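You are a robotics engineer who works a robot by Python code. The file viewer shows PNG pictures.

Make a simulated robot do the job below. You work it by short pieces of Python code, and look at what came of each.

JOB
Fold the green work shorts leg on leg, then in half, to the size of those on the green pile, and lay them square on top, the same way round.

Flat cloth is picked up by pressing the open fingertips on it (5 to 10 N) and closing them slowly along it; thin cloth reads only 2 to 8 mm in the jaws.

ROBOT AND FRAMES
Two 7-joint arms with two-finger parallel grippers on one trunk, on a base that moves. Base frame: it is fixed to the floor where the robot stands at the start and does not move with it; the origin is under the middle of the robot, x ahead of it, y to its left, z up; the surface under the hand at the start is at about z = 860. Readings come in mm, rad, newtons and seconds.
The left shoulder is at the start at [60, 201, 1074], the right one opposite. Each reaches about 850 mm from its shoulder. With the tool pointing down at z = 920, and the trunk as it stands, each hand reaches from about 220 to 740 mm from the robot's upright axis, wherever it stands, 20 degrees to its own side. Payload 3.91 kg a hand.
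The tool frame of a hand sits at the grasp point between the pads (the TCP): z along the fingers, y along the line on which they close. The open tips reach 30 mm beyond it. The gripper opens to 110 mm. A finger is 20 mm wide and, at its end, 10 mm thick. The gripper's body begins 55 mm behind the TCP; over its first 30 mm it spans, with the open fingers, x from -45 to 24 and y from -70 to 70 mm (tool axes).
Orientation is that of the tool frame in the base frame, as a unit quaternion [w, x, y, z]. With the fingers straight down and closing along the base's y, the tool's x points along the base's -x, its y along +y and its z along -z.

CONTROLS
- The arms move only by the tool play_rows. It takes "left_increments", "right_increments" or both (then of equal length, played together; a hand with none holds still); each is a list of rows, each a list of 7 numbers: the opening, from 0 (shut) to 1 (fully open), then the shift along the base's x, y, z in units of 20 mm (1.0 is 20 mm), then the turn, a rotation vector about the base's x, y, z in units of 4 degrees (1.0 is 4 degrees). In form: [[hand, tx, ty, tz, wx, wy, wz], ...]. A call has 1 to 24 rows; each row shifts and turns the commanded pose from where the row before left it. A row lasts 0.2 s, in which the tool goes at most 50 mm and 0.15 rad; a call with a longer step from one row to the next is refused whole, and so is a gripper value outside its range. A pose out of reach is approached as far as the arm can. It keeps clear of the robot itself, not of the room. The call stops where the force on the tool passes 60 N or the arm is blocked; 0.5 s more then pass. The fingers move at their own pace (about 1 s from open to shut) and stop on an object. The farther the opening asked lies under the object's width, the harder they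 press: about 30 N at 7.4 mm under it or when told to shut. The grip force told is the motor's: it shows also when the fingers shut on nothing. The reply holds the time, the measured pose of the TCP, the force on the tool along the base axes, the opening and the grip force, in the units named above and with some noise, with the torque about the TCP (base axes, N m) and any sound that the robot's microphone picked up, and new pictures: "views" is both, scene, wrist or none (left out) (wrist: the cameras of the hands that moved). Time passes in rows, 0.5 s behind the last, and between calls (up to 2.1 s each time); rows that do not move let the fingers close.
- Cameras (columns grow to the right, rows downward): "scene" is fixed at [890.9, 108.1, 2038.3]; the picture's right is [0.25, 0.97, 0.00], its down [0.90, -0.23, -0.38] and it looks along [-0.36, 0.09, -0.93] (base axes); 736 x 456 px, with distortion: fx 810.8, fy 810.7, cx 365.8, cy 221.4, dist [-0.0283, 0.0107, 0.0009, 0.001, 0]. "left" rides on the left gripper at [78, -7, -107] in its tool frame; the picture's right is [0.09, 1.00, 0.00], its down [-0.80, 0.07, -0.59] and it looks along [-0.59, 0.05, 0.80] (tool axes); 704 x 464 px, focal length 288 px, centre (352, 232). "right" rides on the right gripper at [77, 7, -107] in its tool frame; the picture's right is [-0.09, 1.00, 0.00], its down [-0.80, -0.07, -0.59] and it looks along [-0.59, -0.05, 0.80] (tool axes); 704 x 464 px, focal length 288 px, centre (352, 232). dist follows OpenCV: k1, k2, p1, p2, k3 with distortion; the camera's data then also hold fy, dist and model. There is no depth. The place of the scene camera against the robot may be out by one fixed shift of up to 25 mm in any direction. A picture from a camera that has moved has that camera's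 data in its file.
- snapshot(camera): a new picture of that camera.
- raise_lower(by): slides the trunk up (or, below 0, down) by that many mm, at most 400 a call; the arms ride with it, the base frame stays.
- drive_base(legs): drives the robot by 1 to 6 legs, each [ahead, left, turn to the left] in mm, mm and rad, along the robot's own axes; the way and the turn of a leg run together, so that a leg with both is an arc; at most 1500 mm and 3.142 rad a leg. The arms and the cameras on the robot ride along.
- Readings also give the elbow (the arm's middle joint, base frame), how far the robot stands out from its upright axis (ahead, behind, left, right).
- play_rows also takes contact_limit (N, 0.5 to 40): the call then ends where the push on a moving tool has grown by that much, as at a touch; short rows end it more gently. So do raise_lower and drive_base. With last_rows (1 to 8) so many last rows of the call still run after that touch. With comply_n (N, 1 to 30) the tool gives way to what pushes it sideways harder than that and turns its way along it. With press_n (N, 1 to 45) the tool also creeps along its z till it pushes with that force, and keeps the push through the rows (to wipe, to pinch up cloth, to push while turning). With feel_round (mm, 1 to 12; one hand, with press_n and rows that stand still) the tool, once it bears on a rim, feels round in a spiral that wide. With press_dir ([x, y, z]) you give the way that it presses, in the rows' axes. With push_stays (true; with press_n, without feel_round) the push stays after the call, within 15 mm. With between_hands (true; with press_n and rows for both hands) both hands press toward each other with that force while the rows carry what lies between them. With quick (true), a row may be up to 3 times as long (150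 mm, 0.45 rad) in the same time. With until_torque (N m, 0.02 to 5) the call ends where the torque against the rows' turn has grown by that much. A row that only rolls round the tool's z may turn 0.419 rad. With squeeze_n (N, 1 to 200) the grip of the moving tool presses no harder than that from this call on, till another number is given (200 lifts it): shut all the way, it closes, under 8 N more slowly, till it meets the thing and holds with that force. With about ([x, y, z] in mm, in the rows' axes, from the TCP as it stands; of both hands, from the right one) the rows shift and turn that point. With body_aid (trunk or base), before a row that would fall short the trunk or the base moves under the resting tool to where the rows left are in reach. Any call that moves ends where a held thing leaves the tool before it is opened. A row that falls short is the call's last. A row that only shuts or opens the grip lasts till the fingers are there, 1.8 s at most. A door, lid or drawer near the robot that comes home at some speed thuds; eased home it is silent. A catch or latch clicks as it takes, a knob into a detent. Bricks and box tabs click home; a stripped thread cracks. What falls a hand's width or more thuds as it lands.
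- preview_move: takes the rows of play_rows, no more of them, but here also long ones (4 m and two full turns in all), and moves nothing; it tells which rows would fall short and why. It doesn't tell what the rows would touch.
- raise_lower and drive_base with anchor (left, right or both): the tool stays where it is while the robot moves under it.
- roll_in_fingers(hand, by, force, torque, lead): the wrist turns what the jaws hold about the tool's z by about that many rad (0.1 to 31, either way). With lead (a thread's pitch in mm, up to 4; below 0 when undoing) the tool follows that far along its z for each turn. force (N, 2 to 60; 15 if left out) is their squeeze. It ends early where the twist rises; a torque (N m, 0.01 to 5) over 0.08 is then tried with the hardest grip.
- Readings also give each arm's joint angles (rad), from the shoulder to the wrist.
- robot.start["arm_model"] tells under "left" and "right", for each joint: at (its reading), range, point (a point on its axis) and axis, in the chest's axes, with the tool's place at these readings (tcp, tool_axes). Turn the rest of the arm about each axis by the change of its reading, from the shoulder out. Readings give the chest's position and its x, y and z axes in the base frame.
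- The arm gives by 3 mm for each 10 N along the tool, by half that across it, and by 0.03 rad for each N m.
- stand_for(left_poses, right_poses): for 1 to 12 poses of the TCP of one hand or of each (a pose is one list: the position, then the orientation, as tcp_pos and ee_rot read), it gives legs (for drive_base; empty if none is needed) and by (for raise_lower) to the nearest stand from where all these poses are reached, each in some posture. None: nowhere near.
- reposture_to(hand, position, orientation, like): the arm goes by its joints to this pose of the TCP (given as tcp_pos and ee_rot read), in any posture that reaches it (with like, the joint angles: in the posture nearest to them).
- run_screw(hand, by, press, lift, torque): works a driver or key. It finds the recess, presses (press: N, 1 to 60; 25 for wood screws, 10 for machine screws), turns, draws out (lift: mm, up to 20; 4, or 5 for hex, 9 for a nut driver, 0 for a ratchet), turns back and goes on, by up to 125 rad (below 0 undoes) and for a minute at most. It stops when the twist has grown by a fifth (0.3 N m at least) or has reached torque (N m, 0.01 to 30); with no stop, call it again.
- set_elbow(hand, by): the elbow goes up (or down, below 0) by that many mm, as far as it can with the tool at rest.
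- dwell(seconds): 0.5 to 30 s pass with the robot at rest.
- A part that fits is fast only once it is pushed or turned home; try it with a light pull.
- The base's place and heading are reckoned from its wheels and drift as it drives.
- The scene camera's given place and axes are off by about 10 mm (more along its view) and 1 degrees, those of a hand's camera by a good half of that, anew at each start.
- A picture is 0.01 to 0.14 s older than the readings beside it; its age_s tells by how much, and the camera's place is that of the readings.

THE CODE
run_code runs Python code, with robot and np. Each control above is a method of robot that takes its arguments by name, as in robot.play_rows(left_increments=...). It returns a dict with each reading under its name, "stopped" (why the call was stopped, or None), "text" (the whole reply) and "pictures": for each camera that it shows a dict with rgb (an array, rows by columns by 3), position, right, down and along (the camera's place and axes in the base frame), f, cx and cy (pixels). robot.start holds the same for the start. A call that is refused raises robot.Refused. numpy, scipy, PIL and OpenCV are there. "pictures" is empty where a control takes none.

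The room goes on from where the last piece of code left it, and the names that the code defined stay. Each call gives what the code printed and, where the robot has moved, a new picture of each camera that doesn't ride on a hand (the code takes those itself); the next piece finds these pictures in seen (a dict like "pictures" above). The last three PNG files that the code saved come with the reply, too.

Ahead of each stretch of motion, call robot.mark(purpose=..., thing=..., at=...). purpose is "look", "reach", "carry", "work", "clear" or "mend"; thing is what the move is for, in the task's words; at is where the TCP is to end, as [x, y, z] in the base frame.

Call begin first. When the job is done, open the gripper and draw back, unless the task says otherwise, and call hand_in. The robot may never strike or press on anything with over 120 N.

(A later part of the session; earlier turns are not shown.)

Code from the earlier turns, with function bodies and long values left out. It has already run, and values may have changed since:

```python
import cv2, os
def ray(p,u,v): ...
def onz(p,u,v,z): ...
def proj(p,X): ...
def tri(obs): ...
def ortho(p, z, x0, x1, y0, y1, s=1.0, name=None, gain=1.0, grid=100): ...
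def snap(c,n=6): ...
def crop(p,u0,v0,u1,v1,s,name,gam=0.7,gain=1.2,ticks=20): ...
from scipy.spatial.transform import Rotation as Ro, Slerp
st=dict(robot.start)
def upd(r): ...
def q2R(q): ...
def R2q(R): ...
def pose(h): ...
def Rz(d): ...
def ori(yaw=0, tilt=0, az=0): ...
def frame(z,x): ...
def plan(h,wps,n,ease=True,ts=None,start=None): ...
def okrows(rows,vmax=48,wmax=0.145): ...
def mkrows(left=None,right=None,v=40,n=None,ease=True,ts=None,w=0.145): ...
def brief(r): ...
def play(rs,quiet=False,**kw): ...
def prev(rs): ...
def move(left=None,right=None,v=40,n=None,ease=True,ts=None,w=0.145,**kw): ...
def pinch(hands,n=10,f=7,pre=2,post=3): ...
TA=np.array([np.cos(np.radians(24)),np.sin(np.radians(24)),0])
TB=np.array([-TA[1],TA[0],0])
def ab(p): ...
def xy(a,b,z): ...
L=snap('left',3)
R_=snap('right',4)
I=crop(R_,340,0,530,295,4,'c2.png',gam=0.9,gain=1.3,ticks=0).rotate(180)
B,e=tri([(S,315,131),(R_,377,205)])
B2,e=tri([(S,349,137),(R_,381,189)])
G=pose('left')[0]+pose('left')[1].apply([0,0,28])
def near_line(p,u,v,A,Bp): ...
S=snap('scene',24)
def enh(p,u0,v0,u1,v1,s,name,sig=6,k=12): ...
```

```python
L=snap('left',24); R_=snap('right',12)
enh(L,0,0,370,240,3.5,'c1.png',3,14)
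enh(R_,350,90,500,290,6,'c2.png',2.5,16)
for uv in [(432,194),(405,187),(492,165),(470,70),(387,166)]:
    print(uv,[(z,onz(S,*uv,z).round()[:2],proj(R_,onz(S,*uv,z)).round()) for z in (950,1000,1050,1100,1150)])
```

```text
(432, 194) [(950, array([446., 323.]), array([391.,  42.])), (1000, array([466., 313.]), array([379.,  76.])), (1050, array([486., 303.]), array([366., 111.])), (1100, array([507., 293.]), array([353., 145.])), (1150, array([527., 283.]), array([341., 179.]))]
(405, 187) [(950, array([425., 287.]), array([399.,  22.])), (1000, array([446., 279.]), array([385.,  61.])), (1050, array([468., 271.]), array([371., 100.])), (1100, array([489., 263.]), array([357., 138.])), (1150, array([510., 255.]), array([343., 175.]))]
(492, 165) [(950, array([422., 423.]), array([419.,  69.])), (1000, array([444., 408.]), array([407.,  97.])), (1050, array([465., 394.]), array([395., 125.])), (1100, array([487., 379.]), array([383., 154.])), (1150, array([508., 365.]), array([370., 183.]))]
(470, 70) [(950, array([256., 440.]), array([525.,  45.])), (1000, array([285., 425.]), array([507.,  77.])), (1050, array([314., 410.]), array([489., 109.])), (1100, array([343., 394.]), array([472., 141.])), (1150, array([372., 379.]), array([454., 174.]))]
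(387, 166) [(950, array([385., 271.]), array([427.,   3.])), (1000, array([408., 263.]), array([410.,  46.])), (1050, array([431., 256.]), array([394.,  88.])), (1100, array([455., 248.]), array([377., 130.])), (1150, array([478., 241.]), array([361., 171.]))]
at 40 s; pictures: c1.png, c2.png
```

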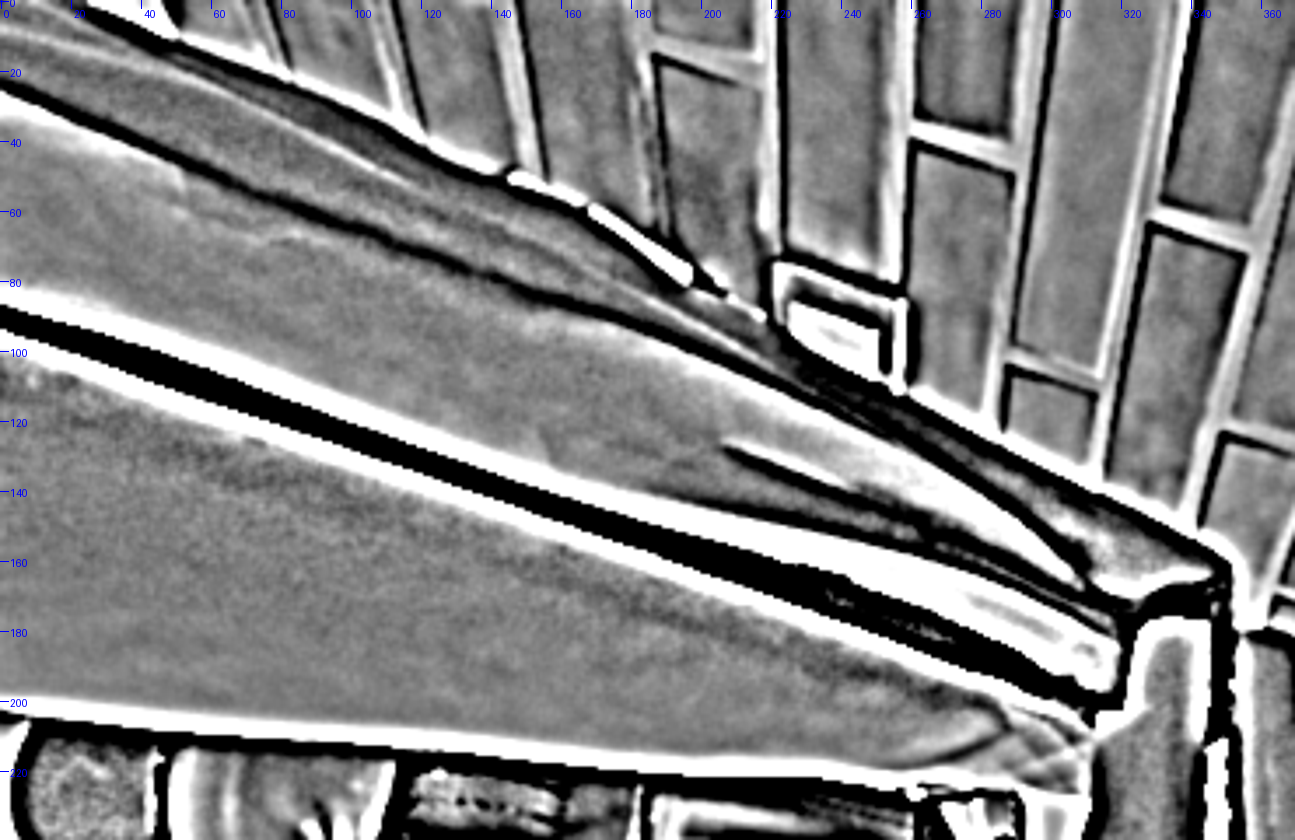

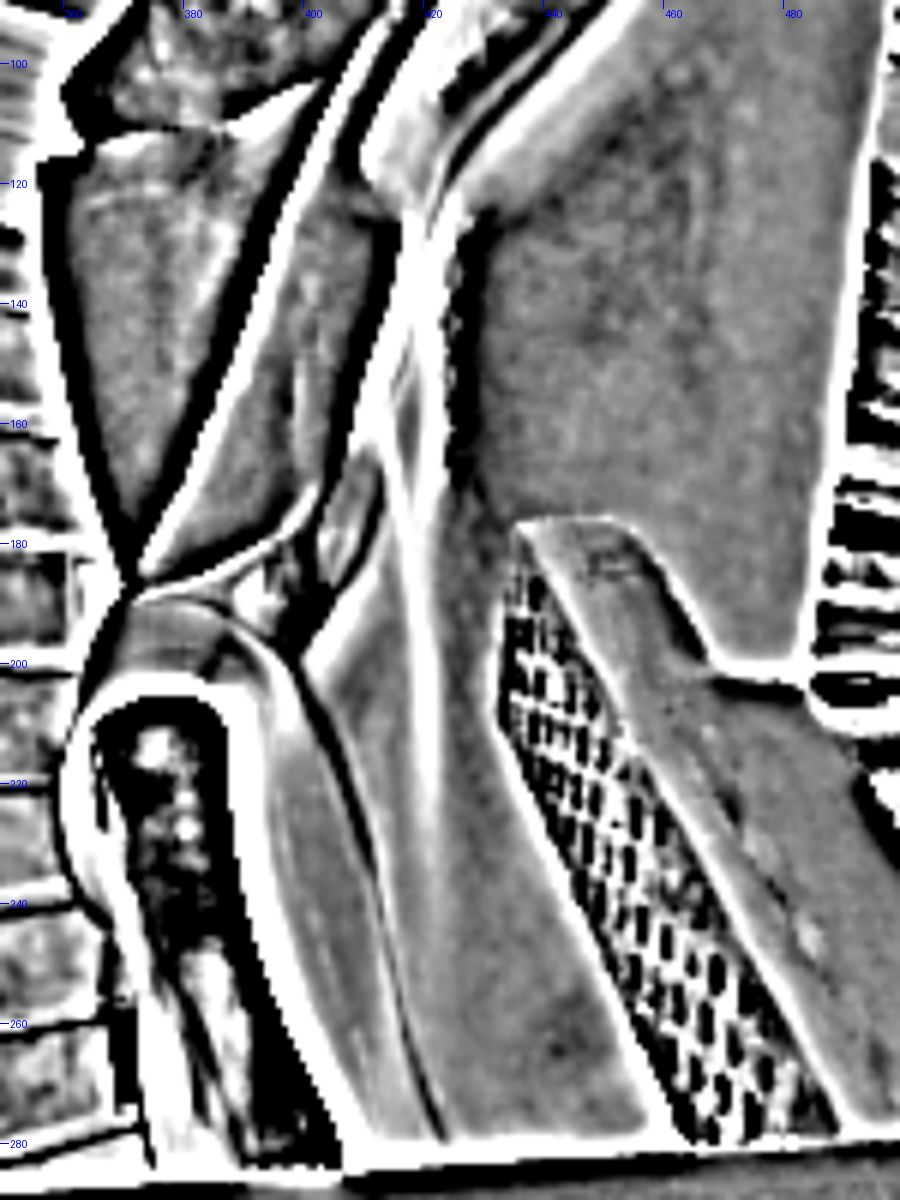

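```python
def ony(p,u,v,y):
    o,d=ray(p,u,v); return o+d*(y-o[1])/d[1]
for uv in [(418,0),(455,0),(488,0),(508,28),(495,35),(420,120),(398,198),(485,200),(357,115),(360,103)]:
    print(uv,[ony(R_,*uv,y).round() for y in (220,280,330,380)])
crop(R_,380,0,530,130,8,'c1.png',gam=0.7,gain=1.6,ticks=10)
```

```text
(418, 0) [array([389., 220., 979.]), array([397., 280., 935.]), array([403., 330., 899.]), array([410., 380., 863.])]
(455, 0) [array([352., 220., 992.]), array([353., 280., 951.]), array([354., 330., 917.]), array([354., 380., 883.])]
(488, 0) [array([ 321.,  220., 1004.]), array([317., 280., 965.]), array([313., 330., 932.]), array([309., 380., 900.])]
(508, 28) [array([ 305.,  220., 1037.]), array([ 298.,  280., 1004.]), array([291., 330., 976.]), array([285., 380., 949.])]
(495, 35) [array([ 317.,  220., 1040.]), array([ 311.,  280., 1007.]), array([307., 330., 980.]), array([302., 380., 953.])]
(420, 120) [array([ 396.,  220., 1108.]), array([ 405.,  280., 1088.]), array([ 412.,  330., 1071.]), array([ 419.,  380., 1055.])]
(398, 198) [array([ 427.,  220., 1192.]), array([ 441.,  280., 1187.]), array([ 453.,  330., 1183.]), array([ 465.,  380., 1179.])]
(485, 200) [array([ 335.,  220., 1204.]), array([ 333.,  280., 1201.]), array([ 331.,  330., 1198.]), array([ 330.,  380., 1196.])]
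(357, 115) [array([ 470.,  220., 1087.]), array([ 492.,  280., 1063.]), array([ 511.,  330., 1043.]), array([ 530.,  380., 1023.])]
(360, 103) [array([ 465.,  220., 1073.]), array([ 487.,  280., 1047.]), array([ 504.,  330., 1025.]), array([ 522.,  380., 1003.])]
at 40 s; pictures: c1.png
```

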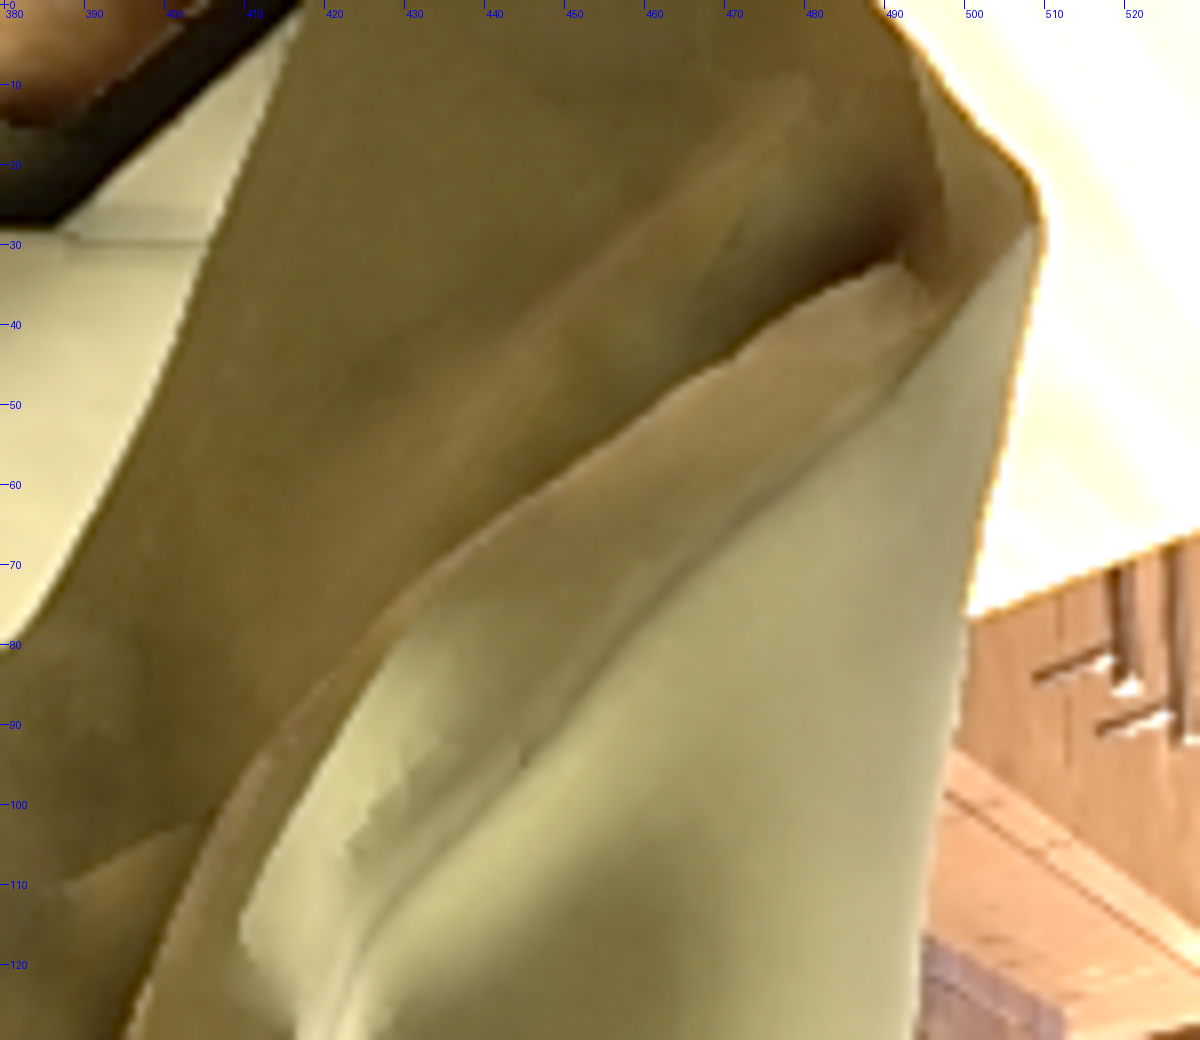

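```python
E=ony(R_,389,236,175); E2=ony(R_,366,234,178); print(E,E2, ony(R_,410,222,215))
az,pt=92,-27
dz=np.array([np.cos(np.radians(az))*np.cos(np.radians(pt)),np.sin(np.radians(az))*np.cos(np.radians(pt)),np.sin(np.radians(pt))])
RG=frame(dz,[0,0,-1]); print(RG.as_matrix().round(2))
ty=RG.apply([0,1,0])
pre=E+ty*6-dz*(30+35)
print(pre)
rs=mkrows(right=[(pre,RG,0.22)],v=25)
prev(rs)
robot.mark(purpose='reach',thing='green work shorts (waistband at the side seam)',at=list((E+ty*6).round()))
r=play(rs)
R_=snap('right',3);S=snap('scene',4)
crop(R_,240,60,480,300,4.5,'c1.png',gam=0.8,gain=1.4,ticks=20)
crop(S,230,30,430,190,5,'c2.png',gam=0.7,gain=1.6,ticks=20)
```

```text
[ 428.11875525  175.         1233.57041269] [ 454.16621433  178.         1230.24255565] [ 413.7707098   215.         1220.95350378]
[[ 0.02 -1.   -0.03]
 [-0.45 -0.03  0.89]
 [-0.89 -0.   -0.45]]
[ 424.14362943  116.91045946 1263.07979517]
6 rows: every row is in reach
t=41.7 stopped=None
 left: p=[399.9, 351.0, 1519.7] F=[-0.4, -0.4, -2.6] w=3.0 g=30.3 elbow=[168.0, 391.0, 1332.0] q=[0.693, 0.428, 0.702, 0.272, 0.934, 1.967, -2.199]
 right: p=[423.8, 116.7, 1262.8] F=[-0.2, 0.1, 1.0] w=23.8 g=0.0 elbow=[160.0, -222.0, 1396.0] q=[-0.738, 0.41, -0.271, 1.47, 0.901, 1.075, -1.463]
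at 42 s; pictures: scene, c1.png, c2.png
```

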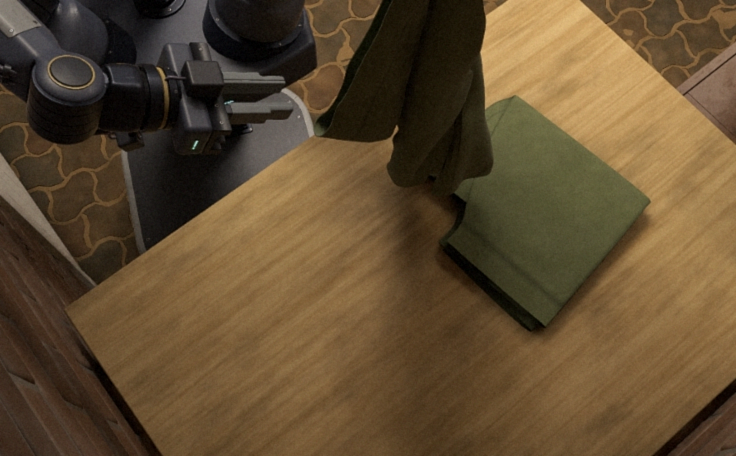

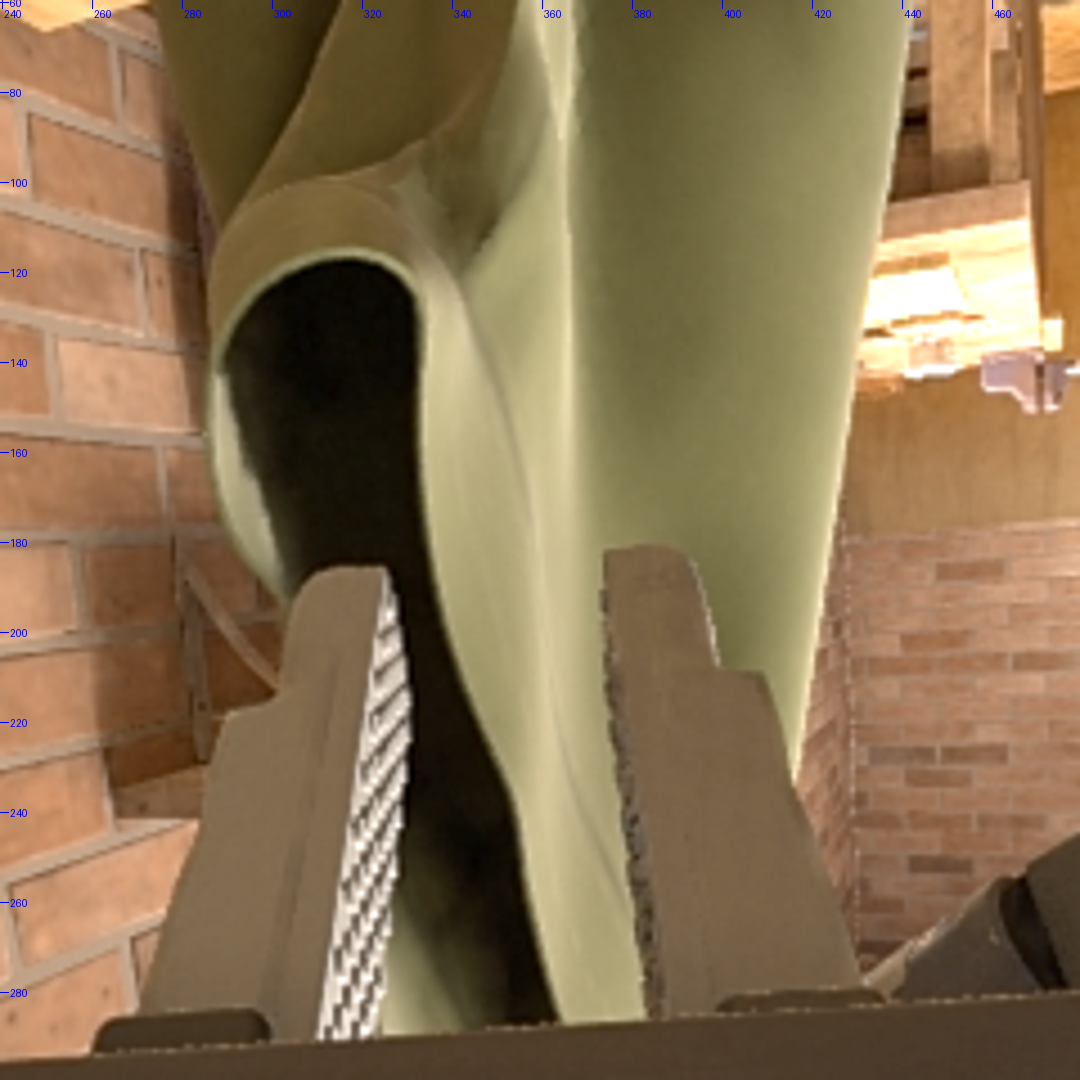

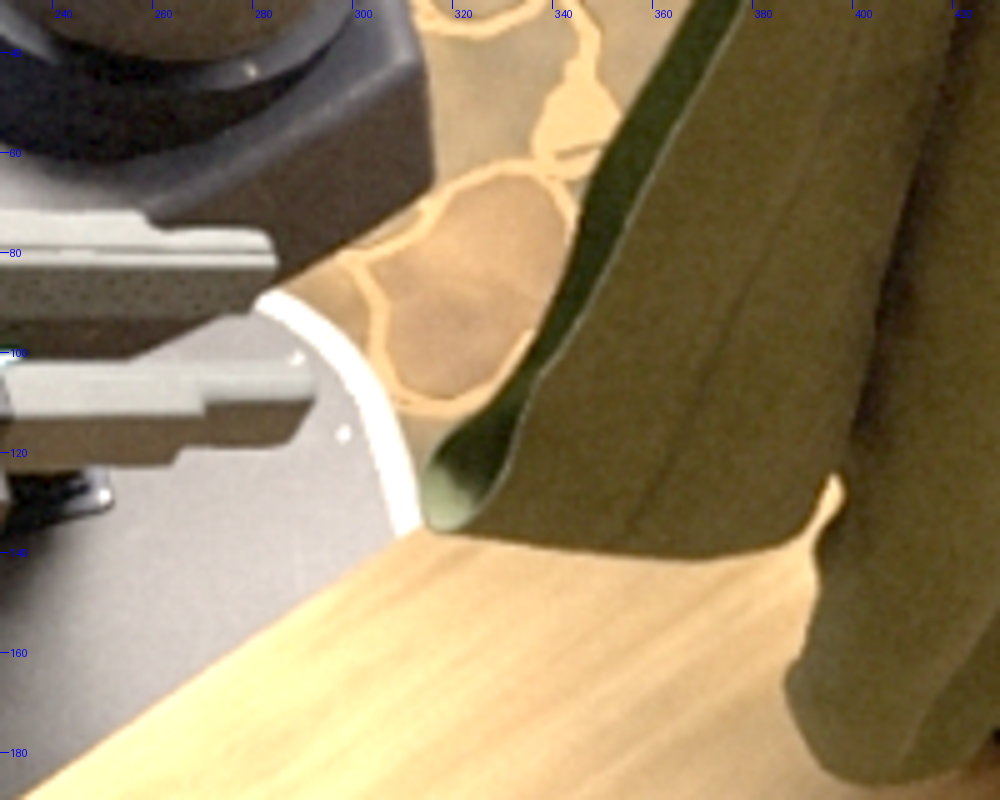

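```python
R_=snap('right',8)
p,Rc=pose('right')
def tool2px(P,h,pts):
    p,Rc=pose(h); return proj(P,p+Rc.apply(np.array(pts,float)))
def px2tool(P,h,u,v,z):
    p,Rc=pose(h); o,d=ray(P,u,v); o=Rc.inv().apply(o-p); d=Rc.inv().apply(d); return o+d*(z-o[2])/d[2]
print(tool2px(R_,'right',[[10,-12,30],[10,12,30]]).round(1),'seen: (325,186),(374,182)')
for uv in [(316,115),(332,128),(333,150),(334,170),(288,150)]:
    print(uv,[px2tool(R_,'right',*uv,z).round(1) for z in (58,65,72)])
print(tri([(R_,316,116),(S,316,134)]))
I=enh(R_,270,40,400,200,7,'c1.png',3,14)
```

```text
[[327.5 181.3]
 [373.4 177.6]] seen: (325,186),(374,182)
(316, 115) [array([ 36.5, -16.6,  58. ]), array([ 34.8, -17.6,  65. ]), array([ 33.1, -18.6,  72. ])]
(332, 128) [array([28.8, -8.8, 58. ]), array([26.7, -9.4, 65. ]), array([ 24.7, -10.1,  72. ])]
(333, 150) [array([16.1, -9.8, 58. ]), array([ 13.6, -10.5,  65. ]), array([ 11. , -11.3,  72. ])]
(334, 170) [array([  3.6, -10.8,  58. ]), array([  0.4, -11.6,  65. ]), array([ -2.7, -12.3,  72. ])]
(288, 150) [array([ 18.5, -36.2,  58. ]), array([ 16., -38.,  65.]), array([ 13.5, -39.8,  72. ])]
(array([ 440.94882443,  163.73740137, 1201.69248694]), [0.4, 0.4])
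at 42 s; pictures: c1.png
```

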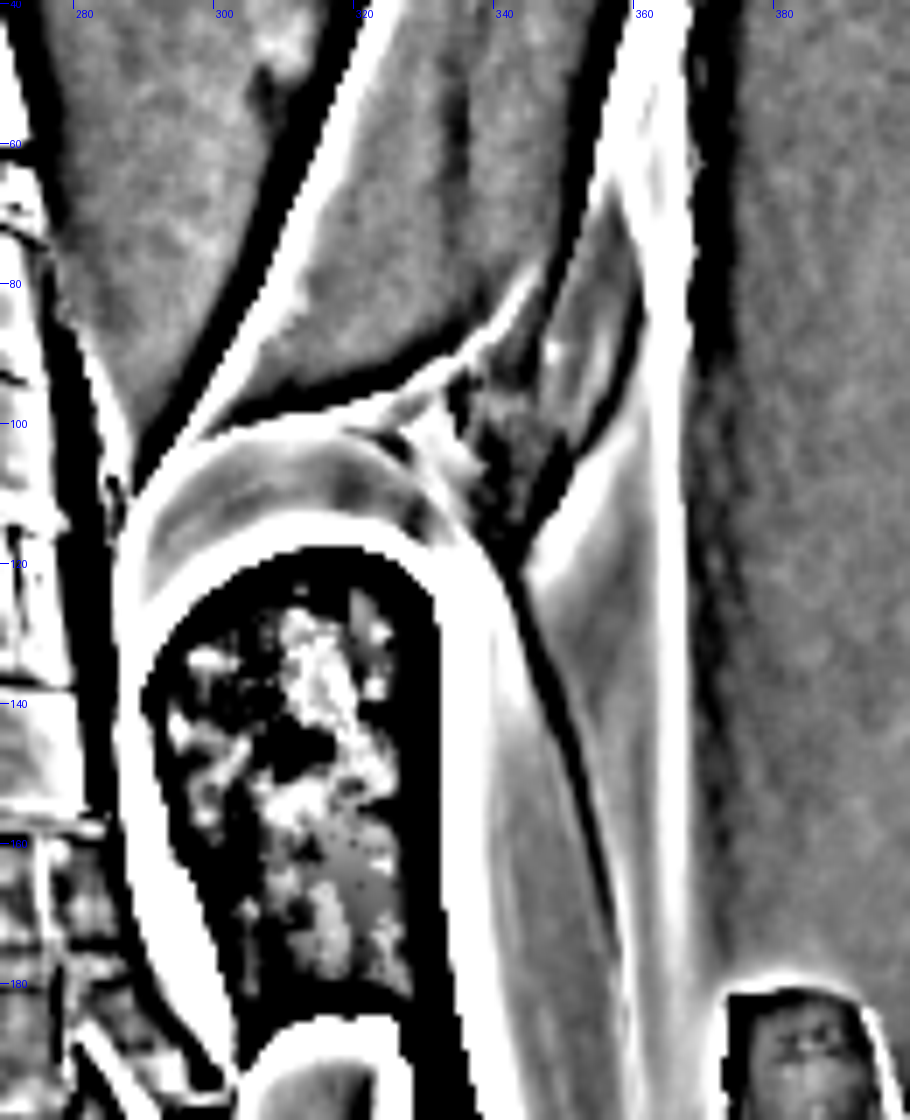

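```python
p,Rc=pose('right')
t1=p+Rc.apply([-4,-6,20]); t2=p+Rc.apply([-4,-5,63])
robot.mark(purpose='reach',thing='green work shorts (waistband at the side seam)',at=list(t2.round()))
rs=mkrows(right=[(t1,RG,0.22),(t2,RG,0.22)],v=14)
rs['right']+= [[0.1,0,0,0,0,0,0],[0,0,0,0,0,0,0],[0,0,0,0,0,0,0]]
r=play(rs)
R_=snap('right',2);S=snap('scene',2)
crop(R_,240,60,480,300,4,'c1.png',gam=0.8,gain=1.4,ticks=20)
crop(S,230,30,430,190,5,'c2.png',gam=0.7,gain=1.6,ticks=20)
```

```text
t=45.0 stopped=None
 left: p=[400.2, 351.2, 1519.5] F=[-0.3, -0.3, -2.6] w=3.0 g=29.6 elbow=[168.0, 391.0, 1332.0] q=[0.693, 0.428, 0.702, 0.272, 0.934, 1.965, -2.201]
 right: p=[427.4, 175.2, 1238.2] F=[-0.4, 0.4, 1.2] w=1.9 g=29.7 elbow=[182.0, -189.0, 1389.0] q=[-0.775, 0.532, -0.22, 1.428, 0.935, 0.962, -1.463]
at 46 s; pictures: scene, c1.png, c2.png
```

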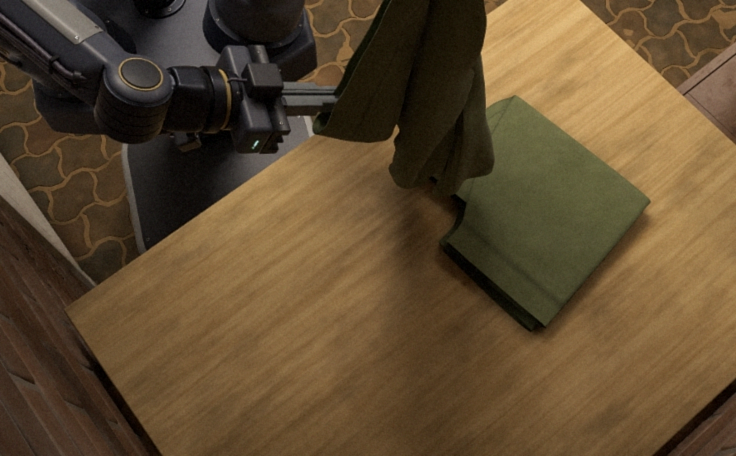

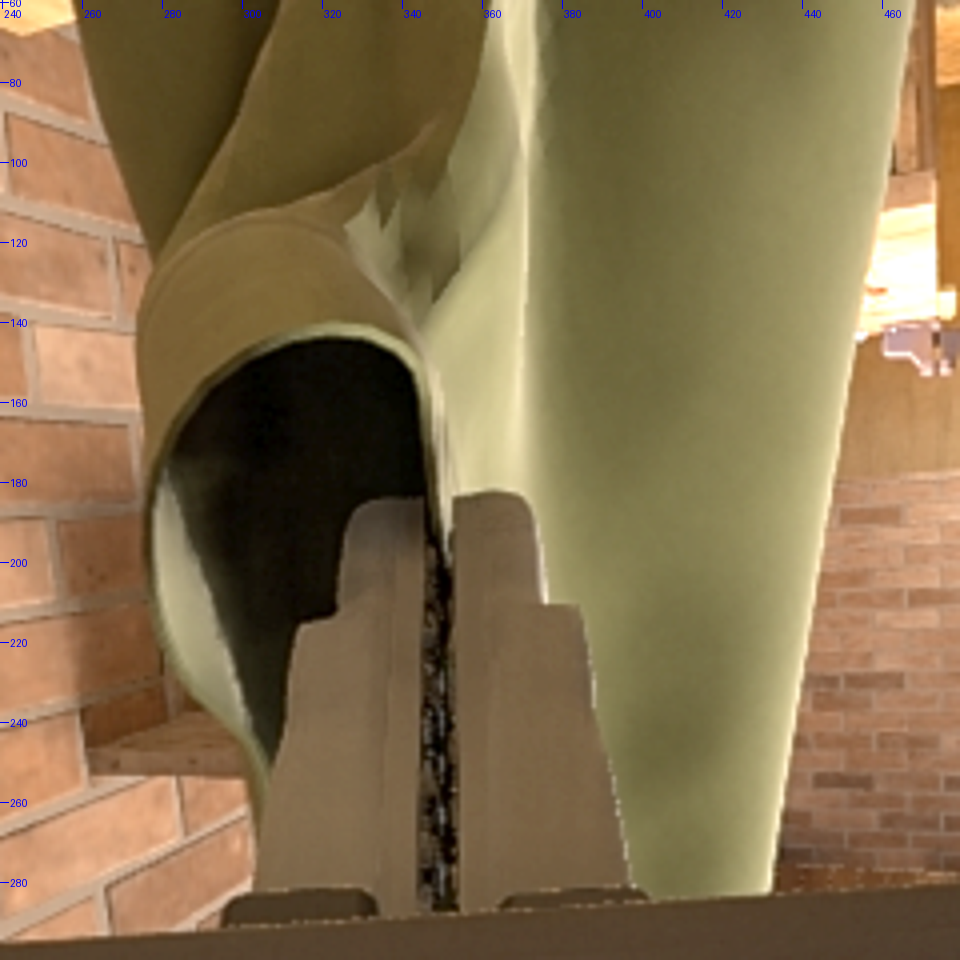

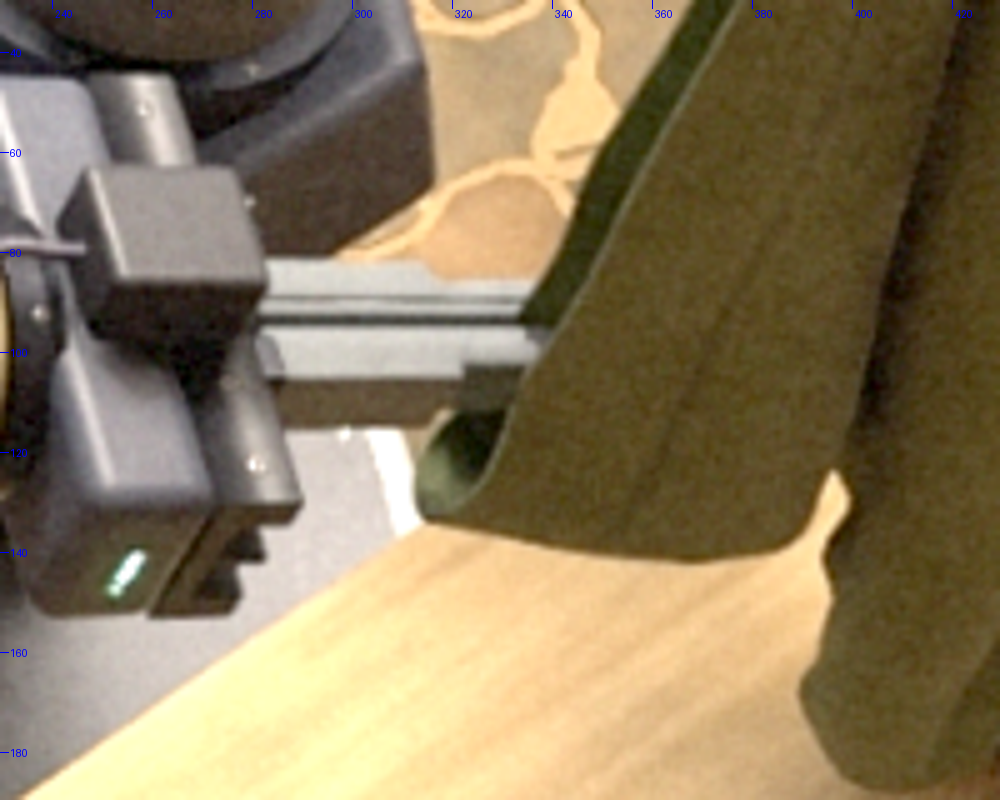

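```python
UP=np.array([0,0,1.])
def tdir(tilt,az=0):
    a=np.radians(24+az); t=np.radians(tilt)
    return np.array([np.cos(a)*np.sin(t),np.sin(a)*np.sin(t),-np.cos(t)])
def tv(az): a=np.radians(24+az); return np.array([np.cos(a),np.sin(a),0])
RLh=frame(tdir(62),TB); RRh=frame(tdir(62),-TB)
pL=xy(520,-85+160,1440); pR=xy(520,-85-160,1440)
rs=mkrows(left=[(pL,RLh,0)],right=[(pR,RRh,0)],v=25,n=22)
prev(rs)
def seps(rs,dl=25,dr=5):
    o={}
    for h,dz in (('left',dl),('right',dr)):
        p,Rc=pose(h); o[h]=[]
        for x in rs[h]:
            p=p+np.array(x[1:4])*20; Rc=Ro.from_rotvec(np.radians(np.array(x[4:7])*4))*Rc
            o[h].append(p+Rc.apply([0,0,dz]))
    return np.linalg.norm(np.array(o['left'])-np.array(o['right']),axis=1).round()
print(seps(rs))
```

```text
22 rows: every row is in reach
[314. 309. 302. 296. 289. 283. 277. 272. 268. 266. 265. 266. 269. 273.
 278. 284. 290. 297. 304. 310. 316. 321.]
at 46 s; pictures: scene
```

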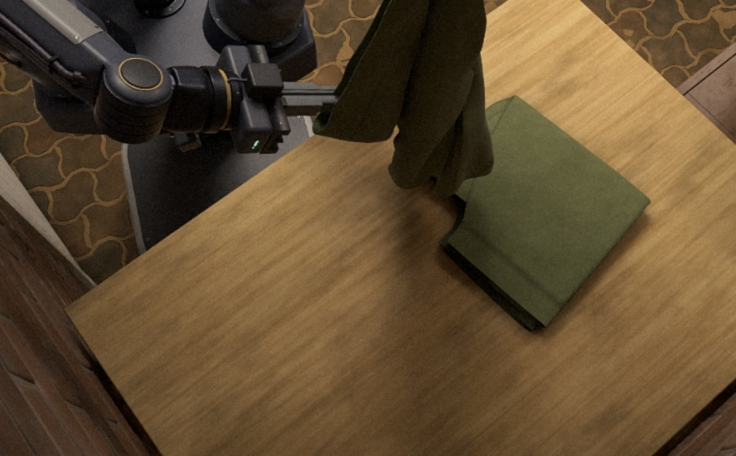

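```python
pL=xy(520,-85+160,1440)-20*tdir(62)
robot.mark(purpose='work',thing='green work shorts (spread by the waist)',at=list(pR.round()))
rs=mkrows(left=[(pL,RLh,0)],right=[(pR,RRh,0)],v=25,n=22)
r=play(rs)
```

```text
t=51.2 stopped=None
 left: p=[428.3, 271.4, 1450.6] F=[0.0, -0.1, -1.5] w=2.9 g=29.9 elbow=[67.0, 34.0, 1368.0] q=[1.597, -0.869, 0.707, 1.318, 0.702, 1.141, -1.834]
 right: p=[574.7, -12.3, 1439.0] F=[-0.6, 0.1, -0.8] w=1.9 g=30.0 elbow=[145.0, -187.0, 1402.0] q=[-0.974, 0.464, -0.614, 0.871, -0.007, 0.939, -1.632]
at 51 s; pictures: scene
```

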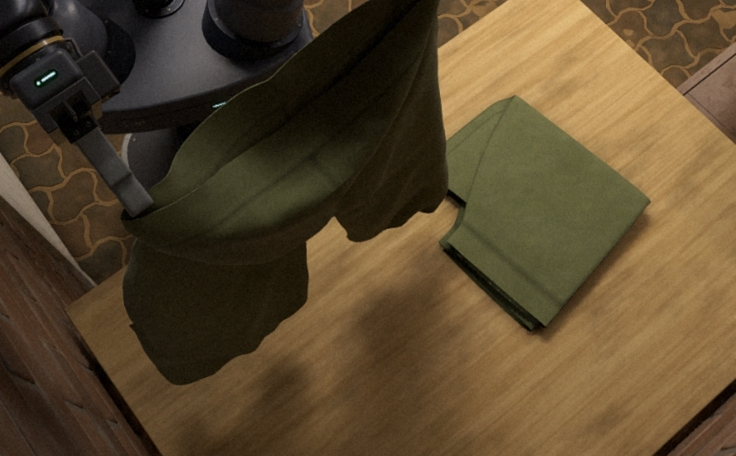

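```python
S=snap('scene',6);L=snap('left',3); R_=snap('right',3)
crop(S,30,0,560,400,2.5,'c3.png',gam=0.6,gain=1.6,ticks=20)
crop(L,0,0,704,464,1.7,'c1.png',gam=0.8,gain=1.3,ticks=40)
crop(R_,0,0,704,464,1.7,'c2.png',gam=0.8,gain=1.4,ticks=40)
```

```text
at 53 s; pictures: c3.png, c1.png, c2.png
```

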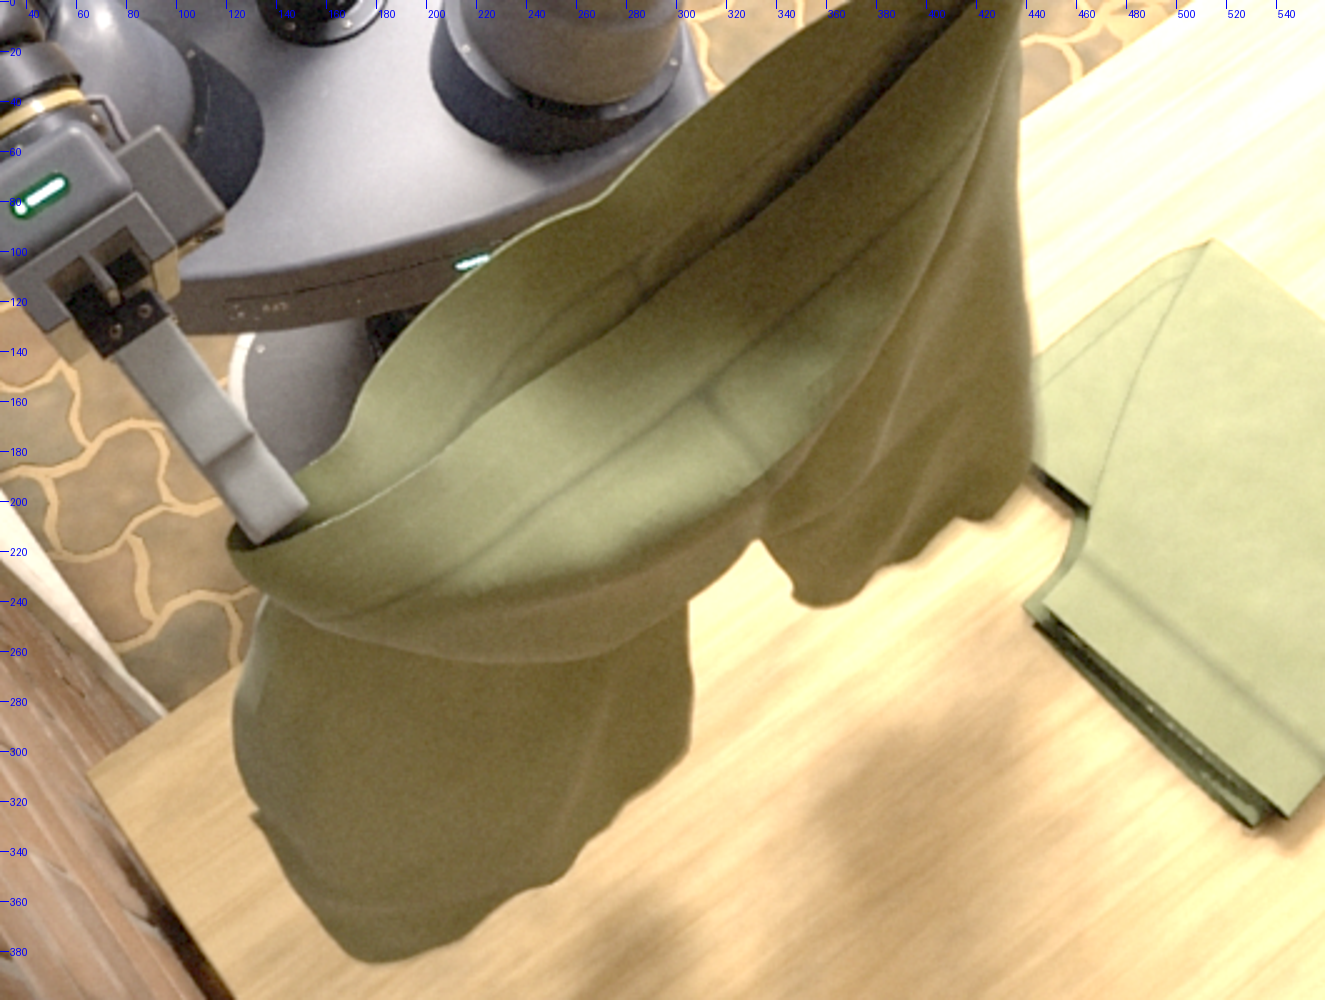

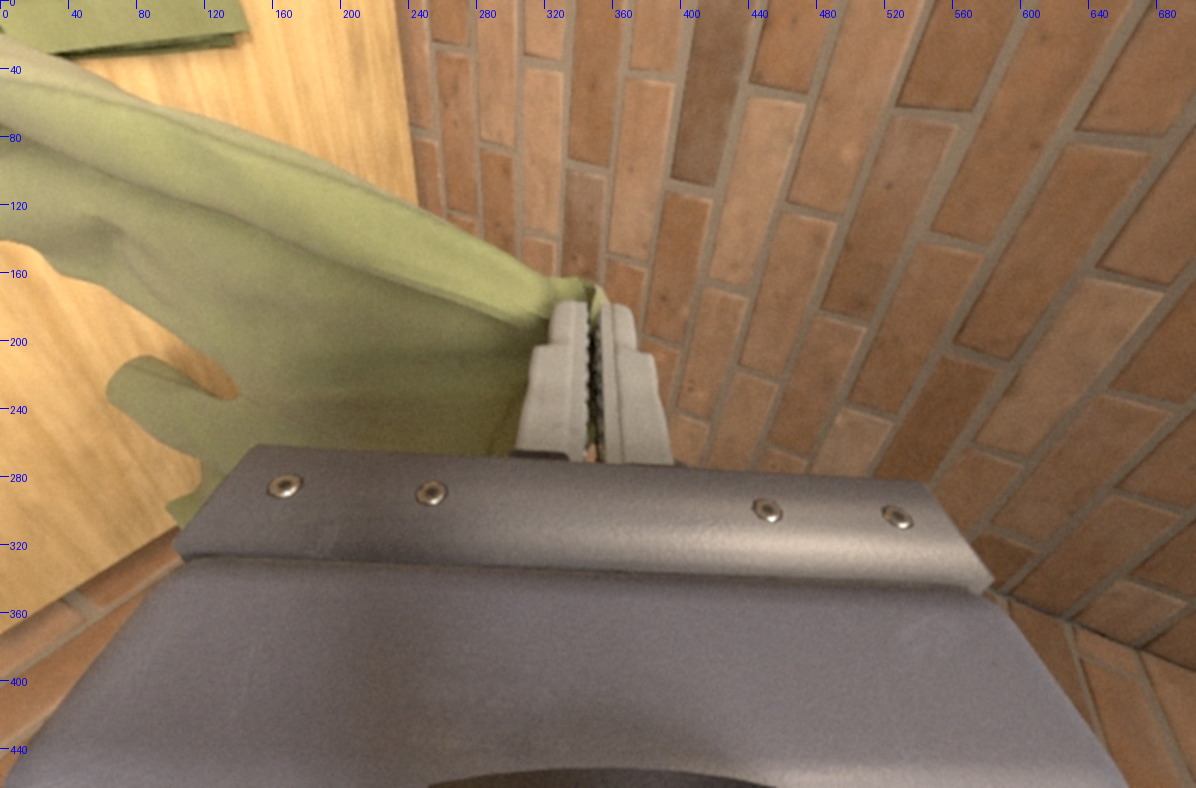

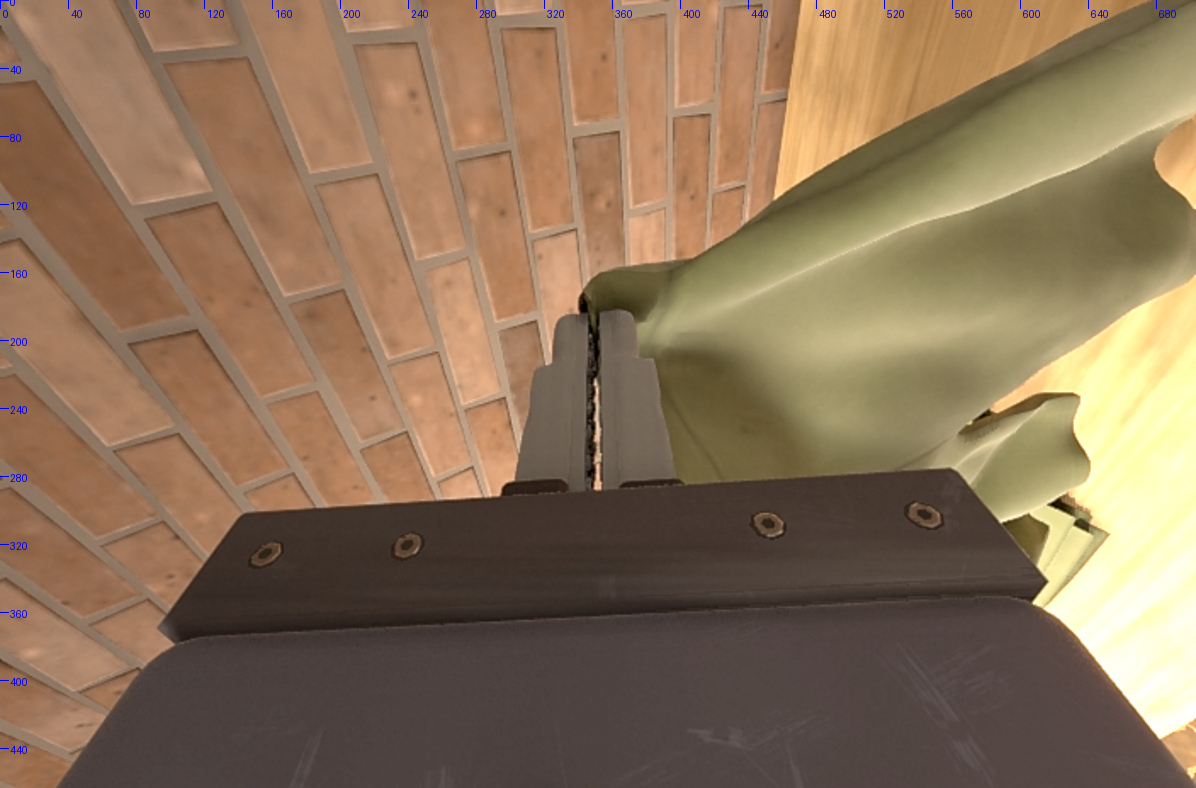

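```python
AM=robot.start['arm_model']
def fk(h,q):
    m=AM[h]; Rr=np.eye(3); t=np.zeros(3); pts=[]; axs=[]
    for i in range(7):
        p=Rr@np.array(m['point'][i])+t; a=Rr@np.array(m['axis'][i]); a/=np.linalg.norm(a)
        pts.append(p); axs.append(a)
        D=Ro.from_rotvec(a*(q[i]-m['at'][i])).as_matrix()
        Rr=D@Rr; t=D@(t-p)+p
    return Rr@np.array(m['tcp'])+t, Rr@np.array(m['tool_axes']).T, np.array(pts), np.array(axs)
for h in('left','right'):
    p,Rm,pts,ax=fk(h,st[h+'_joint angles']); print(h,(p+st['chest position']).round(),st[h+'_tcp_pos'],(pts[3]+st['chest position']).round())
for uv in [(130,327),(178,384),(250,352),(305,300),(347,240),(380,226),(415,207),(442,190)]:
    print(uv,[ab(onz(S,*uv,z)) for z in (930,970)])
print(tri([(S,305,300),(R_,704,125)]), tri([(S,347,240),(R_,633,235)]))
def oa(p,u,v,a):
    o,d=ray(p,u,v); return o+d*(a-o@TA)/(d@TA)
for uv in [(567,252),(633,235),(640,278),(680,85)]:
    X=oa(R_,*uv,545); print(uv,ab(X),X[2].round())
rs=mkrows(left=[(xy(800,75,1400),frame(tdir(80),TB),0)],v=30); prev(rs)
```

```text
left [ 426.  270. 1452.] [428.3, 271.4, 1450.6] [  66.   33. 1368.]
right [ 572.  -13. 1441.] [574.7, -12.3, 1439.0] [ 144. -188. 1402.]
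(130, 327) [array([ 425., -344.]), array([ 441., -341.])]
(178, 384) [array([ 534., -335.]), array([ 546., -332.])]
(250, 352) [array([ 559., -232.]), array([ 570., -233.])]
(305, 300) [array([ 546., -127.]), array([ 558., -132.])]
(347, 240) [array([512., -24.]), array([524., -33.])]
(380, 226) [array([524.,  27.]), array([536.,  17.])]
(415, 207) [array([533.,  87.]), array([545.,  75.])]
(442, 190) [array([537., 137.]), array([548., 122.])]
(array([558.968402  ,  88.46144092, 904.43570885]), [23.6, 23.6]) (array([502.71962702, 180.91473935, 996.51489727]), [0.8, 0.8])
(567, 252) [545. -71.] 1144.0
(633, 235) [545. -10.] 945.0
(640, 278) [545. 216.] 715.0
(680, 85) [ 545. -245.] 1074.0
13 rows: every row is in reach
at 53 s; pictures: scene
```

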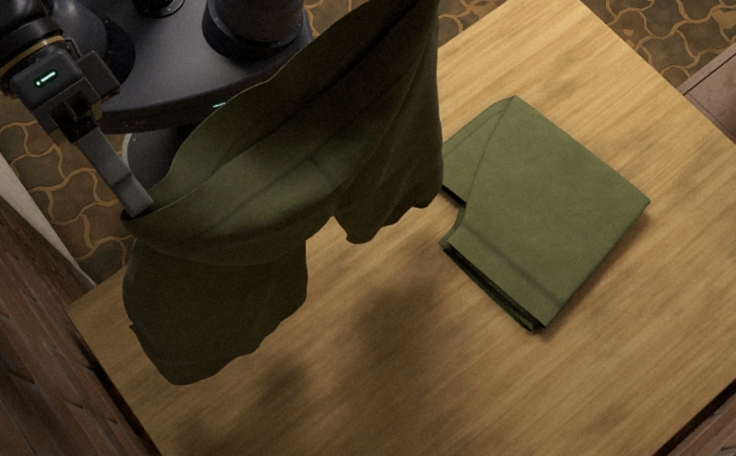

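```python
robot.mark(purpose='work',thing='green work shorts (face the table to lay them flat)',at=list(pose('right')[0].round()))
r=upd(robot.drive_base(legs=[[40,0,0.419]],anchor='both'))
brief(r); print({k:r[k] for k in ['robot x, y, heading','stands out','chest position','trunk travel left (down, up)']})
```

```text
t=55.0 stopped=None
 left: p=[428.4, 270.8, 1450.8] F=[-0.1, -0.5, -1.3] w=2.9 g=29.9 elbow=[68.0, 36.0, 1364.0] q=[1.562, -0.894, 0.799, 1.285, 0.747, 1.152, -1.822]
 right: p=[575.0, -12.8, 1439.9] F=[-0.6, 0.2, -0.9] w=1.9 g=30.0 elbow=[154.0, -213.0, 1408.0] q=[-1.075, 0.29, -0.719, 1.045, -0.194, 0.922, -1.525]
{'robot x, y, heading': [13.1, 0.6, 0.152], 'stands out': [580.0, 290.0, 290.0, 300.0], 'chest position': [16.0, 0.9, 1074.6], 'trunk travel left (down, up)': [-519.0, 71.0]}
at 55 s; pictures: scene
```

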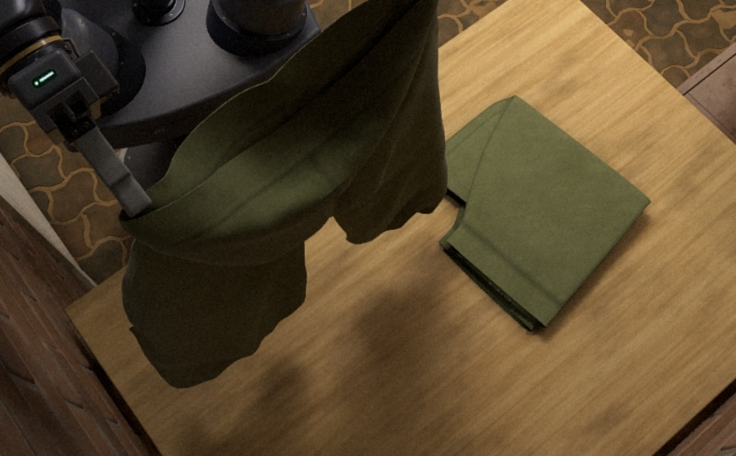

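```python
print(r['text'])
```

```text
clock: 55.0
left_tcp_pos: [428.4, 270.8, 1450.8]
left_ee_rot: [0.28, 0.47, 0.718, 0.43]
left_force: [-0.1, -0.5, -1.3]
left_moment: [0.04, 0.02, 0.03]
left_width: 2.9
left_gripper_force: 29.9
left_joint angles: [1.562, -0.894, 0.799, 1.285, 0.747, 1.152, -1.822]
left_elbow: [68.0, 36.0, 1364.0]
right_tcp_pos: [575.0, -12.8, 1439.9]
right_ee_rot: [-0.431, 0.721, -0.467, 0.278]
right_force: [-0.6, 0.2, -0.9]
right_moment: [0.01, 0.08, -0.01]
right_width: 1.9
right_gripper_force: 30.0
right_joint angles: [-1.075, 0.29, -0.719, 1.045, -0.194, 0.922, -1.525]
right_elbow: [154.0, -213.0, 1408.0]
trunk travel left (down, up): [-519.0, 71.0]
robot x, y, heading: [13.1, 0.6, 0.152]
stands out: [580.0, 290.0, 290.0, 300.0]
chest position: [16.0, 0.9, 1074.6]
chest axes: [[0.9888, 0.1494, -0.0013], [-0.1494, 0.9888, 0.0002], [0.0014, 0.0, 1.0]]
cut short: leg 1
at 55 s; pictures: none, as the robot has not moved
```

```python
robot.mark(purpose='mend',thing='green work shorts (free the left elbow, hands at rest)',at=list(pose('left')[0].round()))
r=upd(robot.set_elbow(hand='left',by=60)); brief(r); print(r['text'].split('chest axes')[1])
```

```text
t=56.7 stopped=None
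 left: p=[428.7, 270.4, 1450.7] F=[-0.2, -0.3, -1.5] w=2.9 g=30.6 elbow=[-4.0, 128.0, 1399.0] q=[1.253, -0.595, 1.098, 1.281, 0.042, 1.0, -1.407]
 right: p=[575.5, -12.8, 1439.7] F=[-0.4, 0.1, -0.9] w=1.9 g=30.1 elbow=[155.0, -212.9, 1408.0] q=[-1.072, 0.293, -0.717, 1.042, -0.19, 0.922, -1.527]
: [[0.9889, 0.1488, -0.0012], [-0.1488, 0.9889, 0.0002], [0.0013, 0.0, 1.0]]
at 57 s; pictures: scene
```

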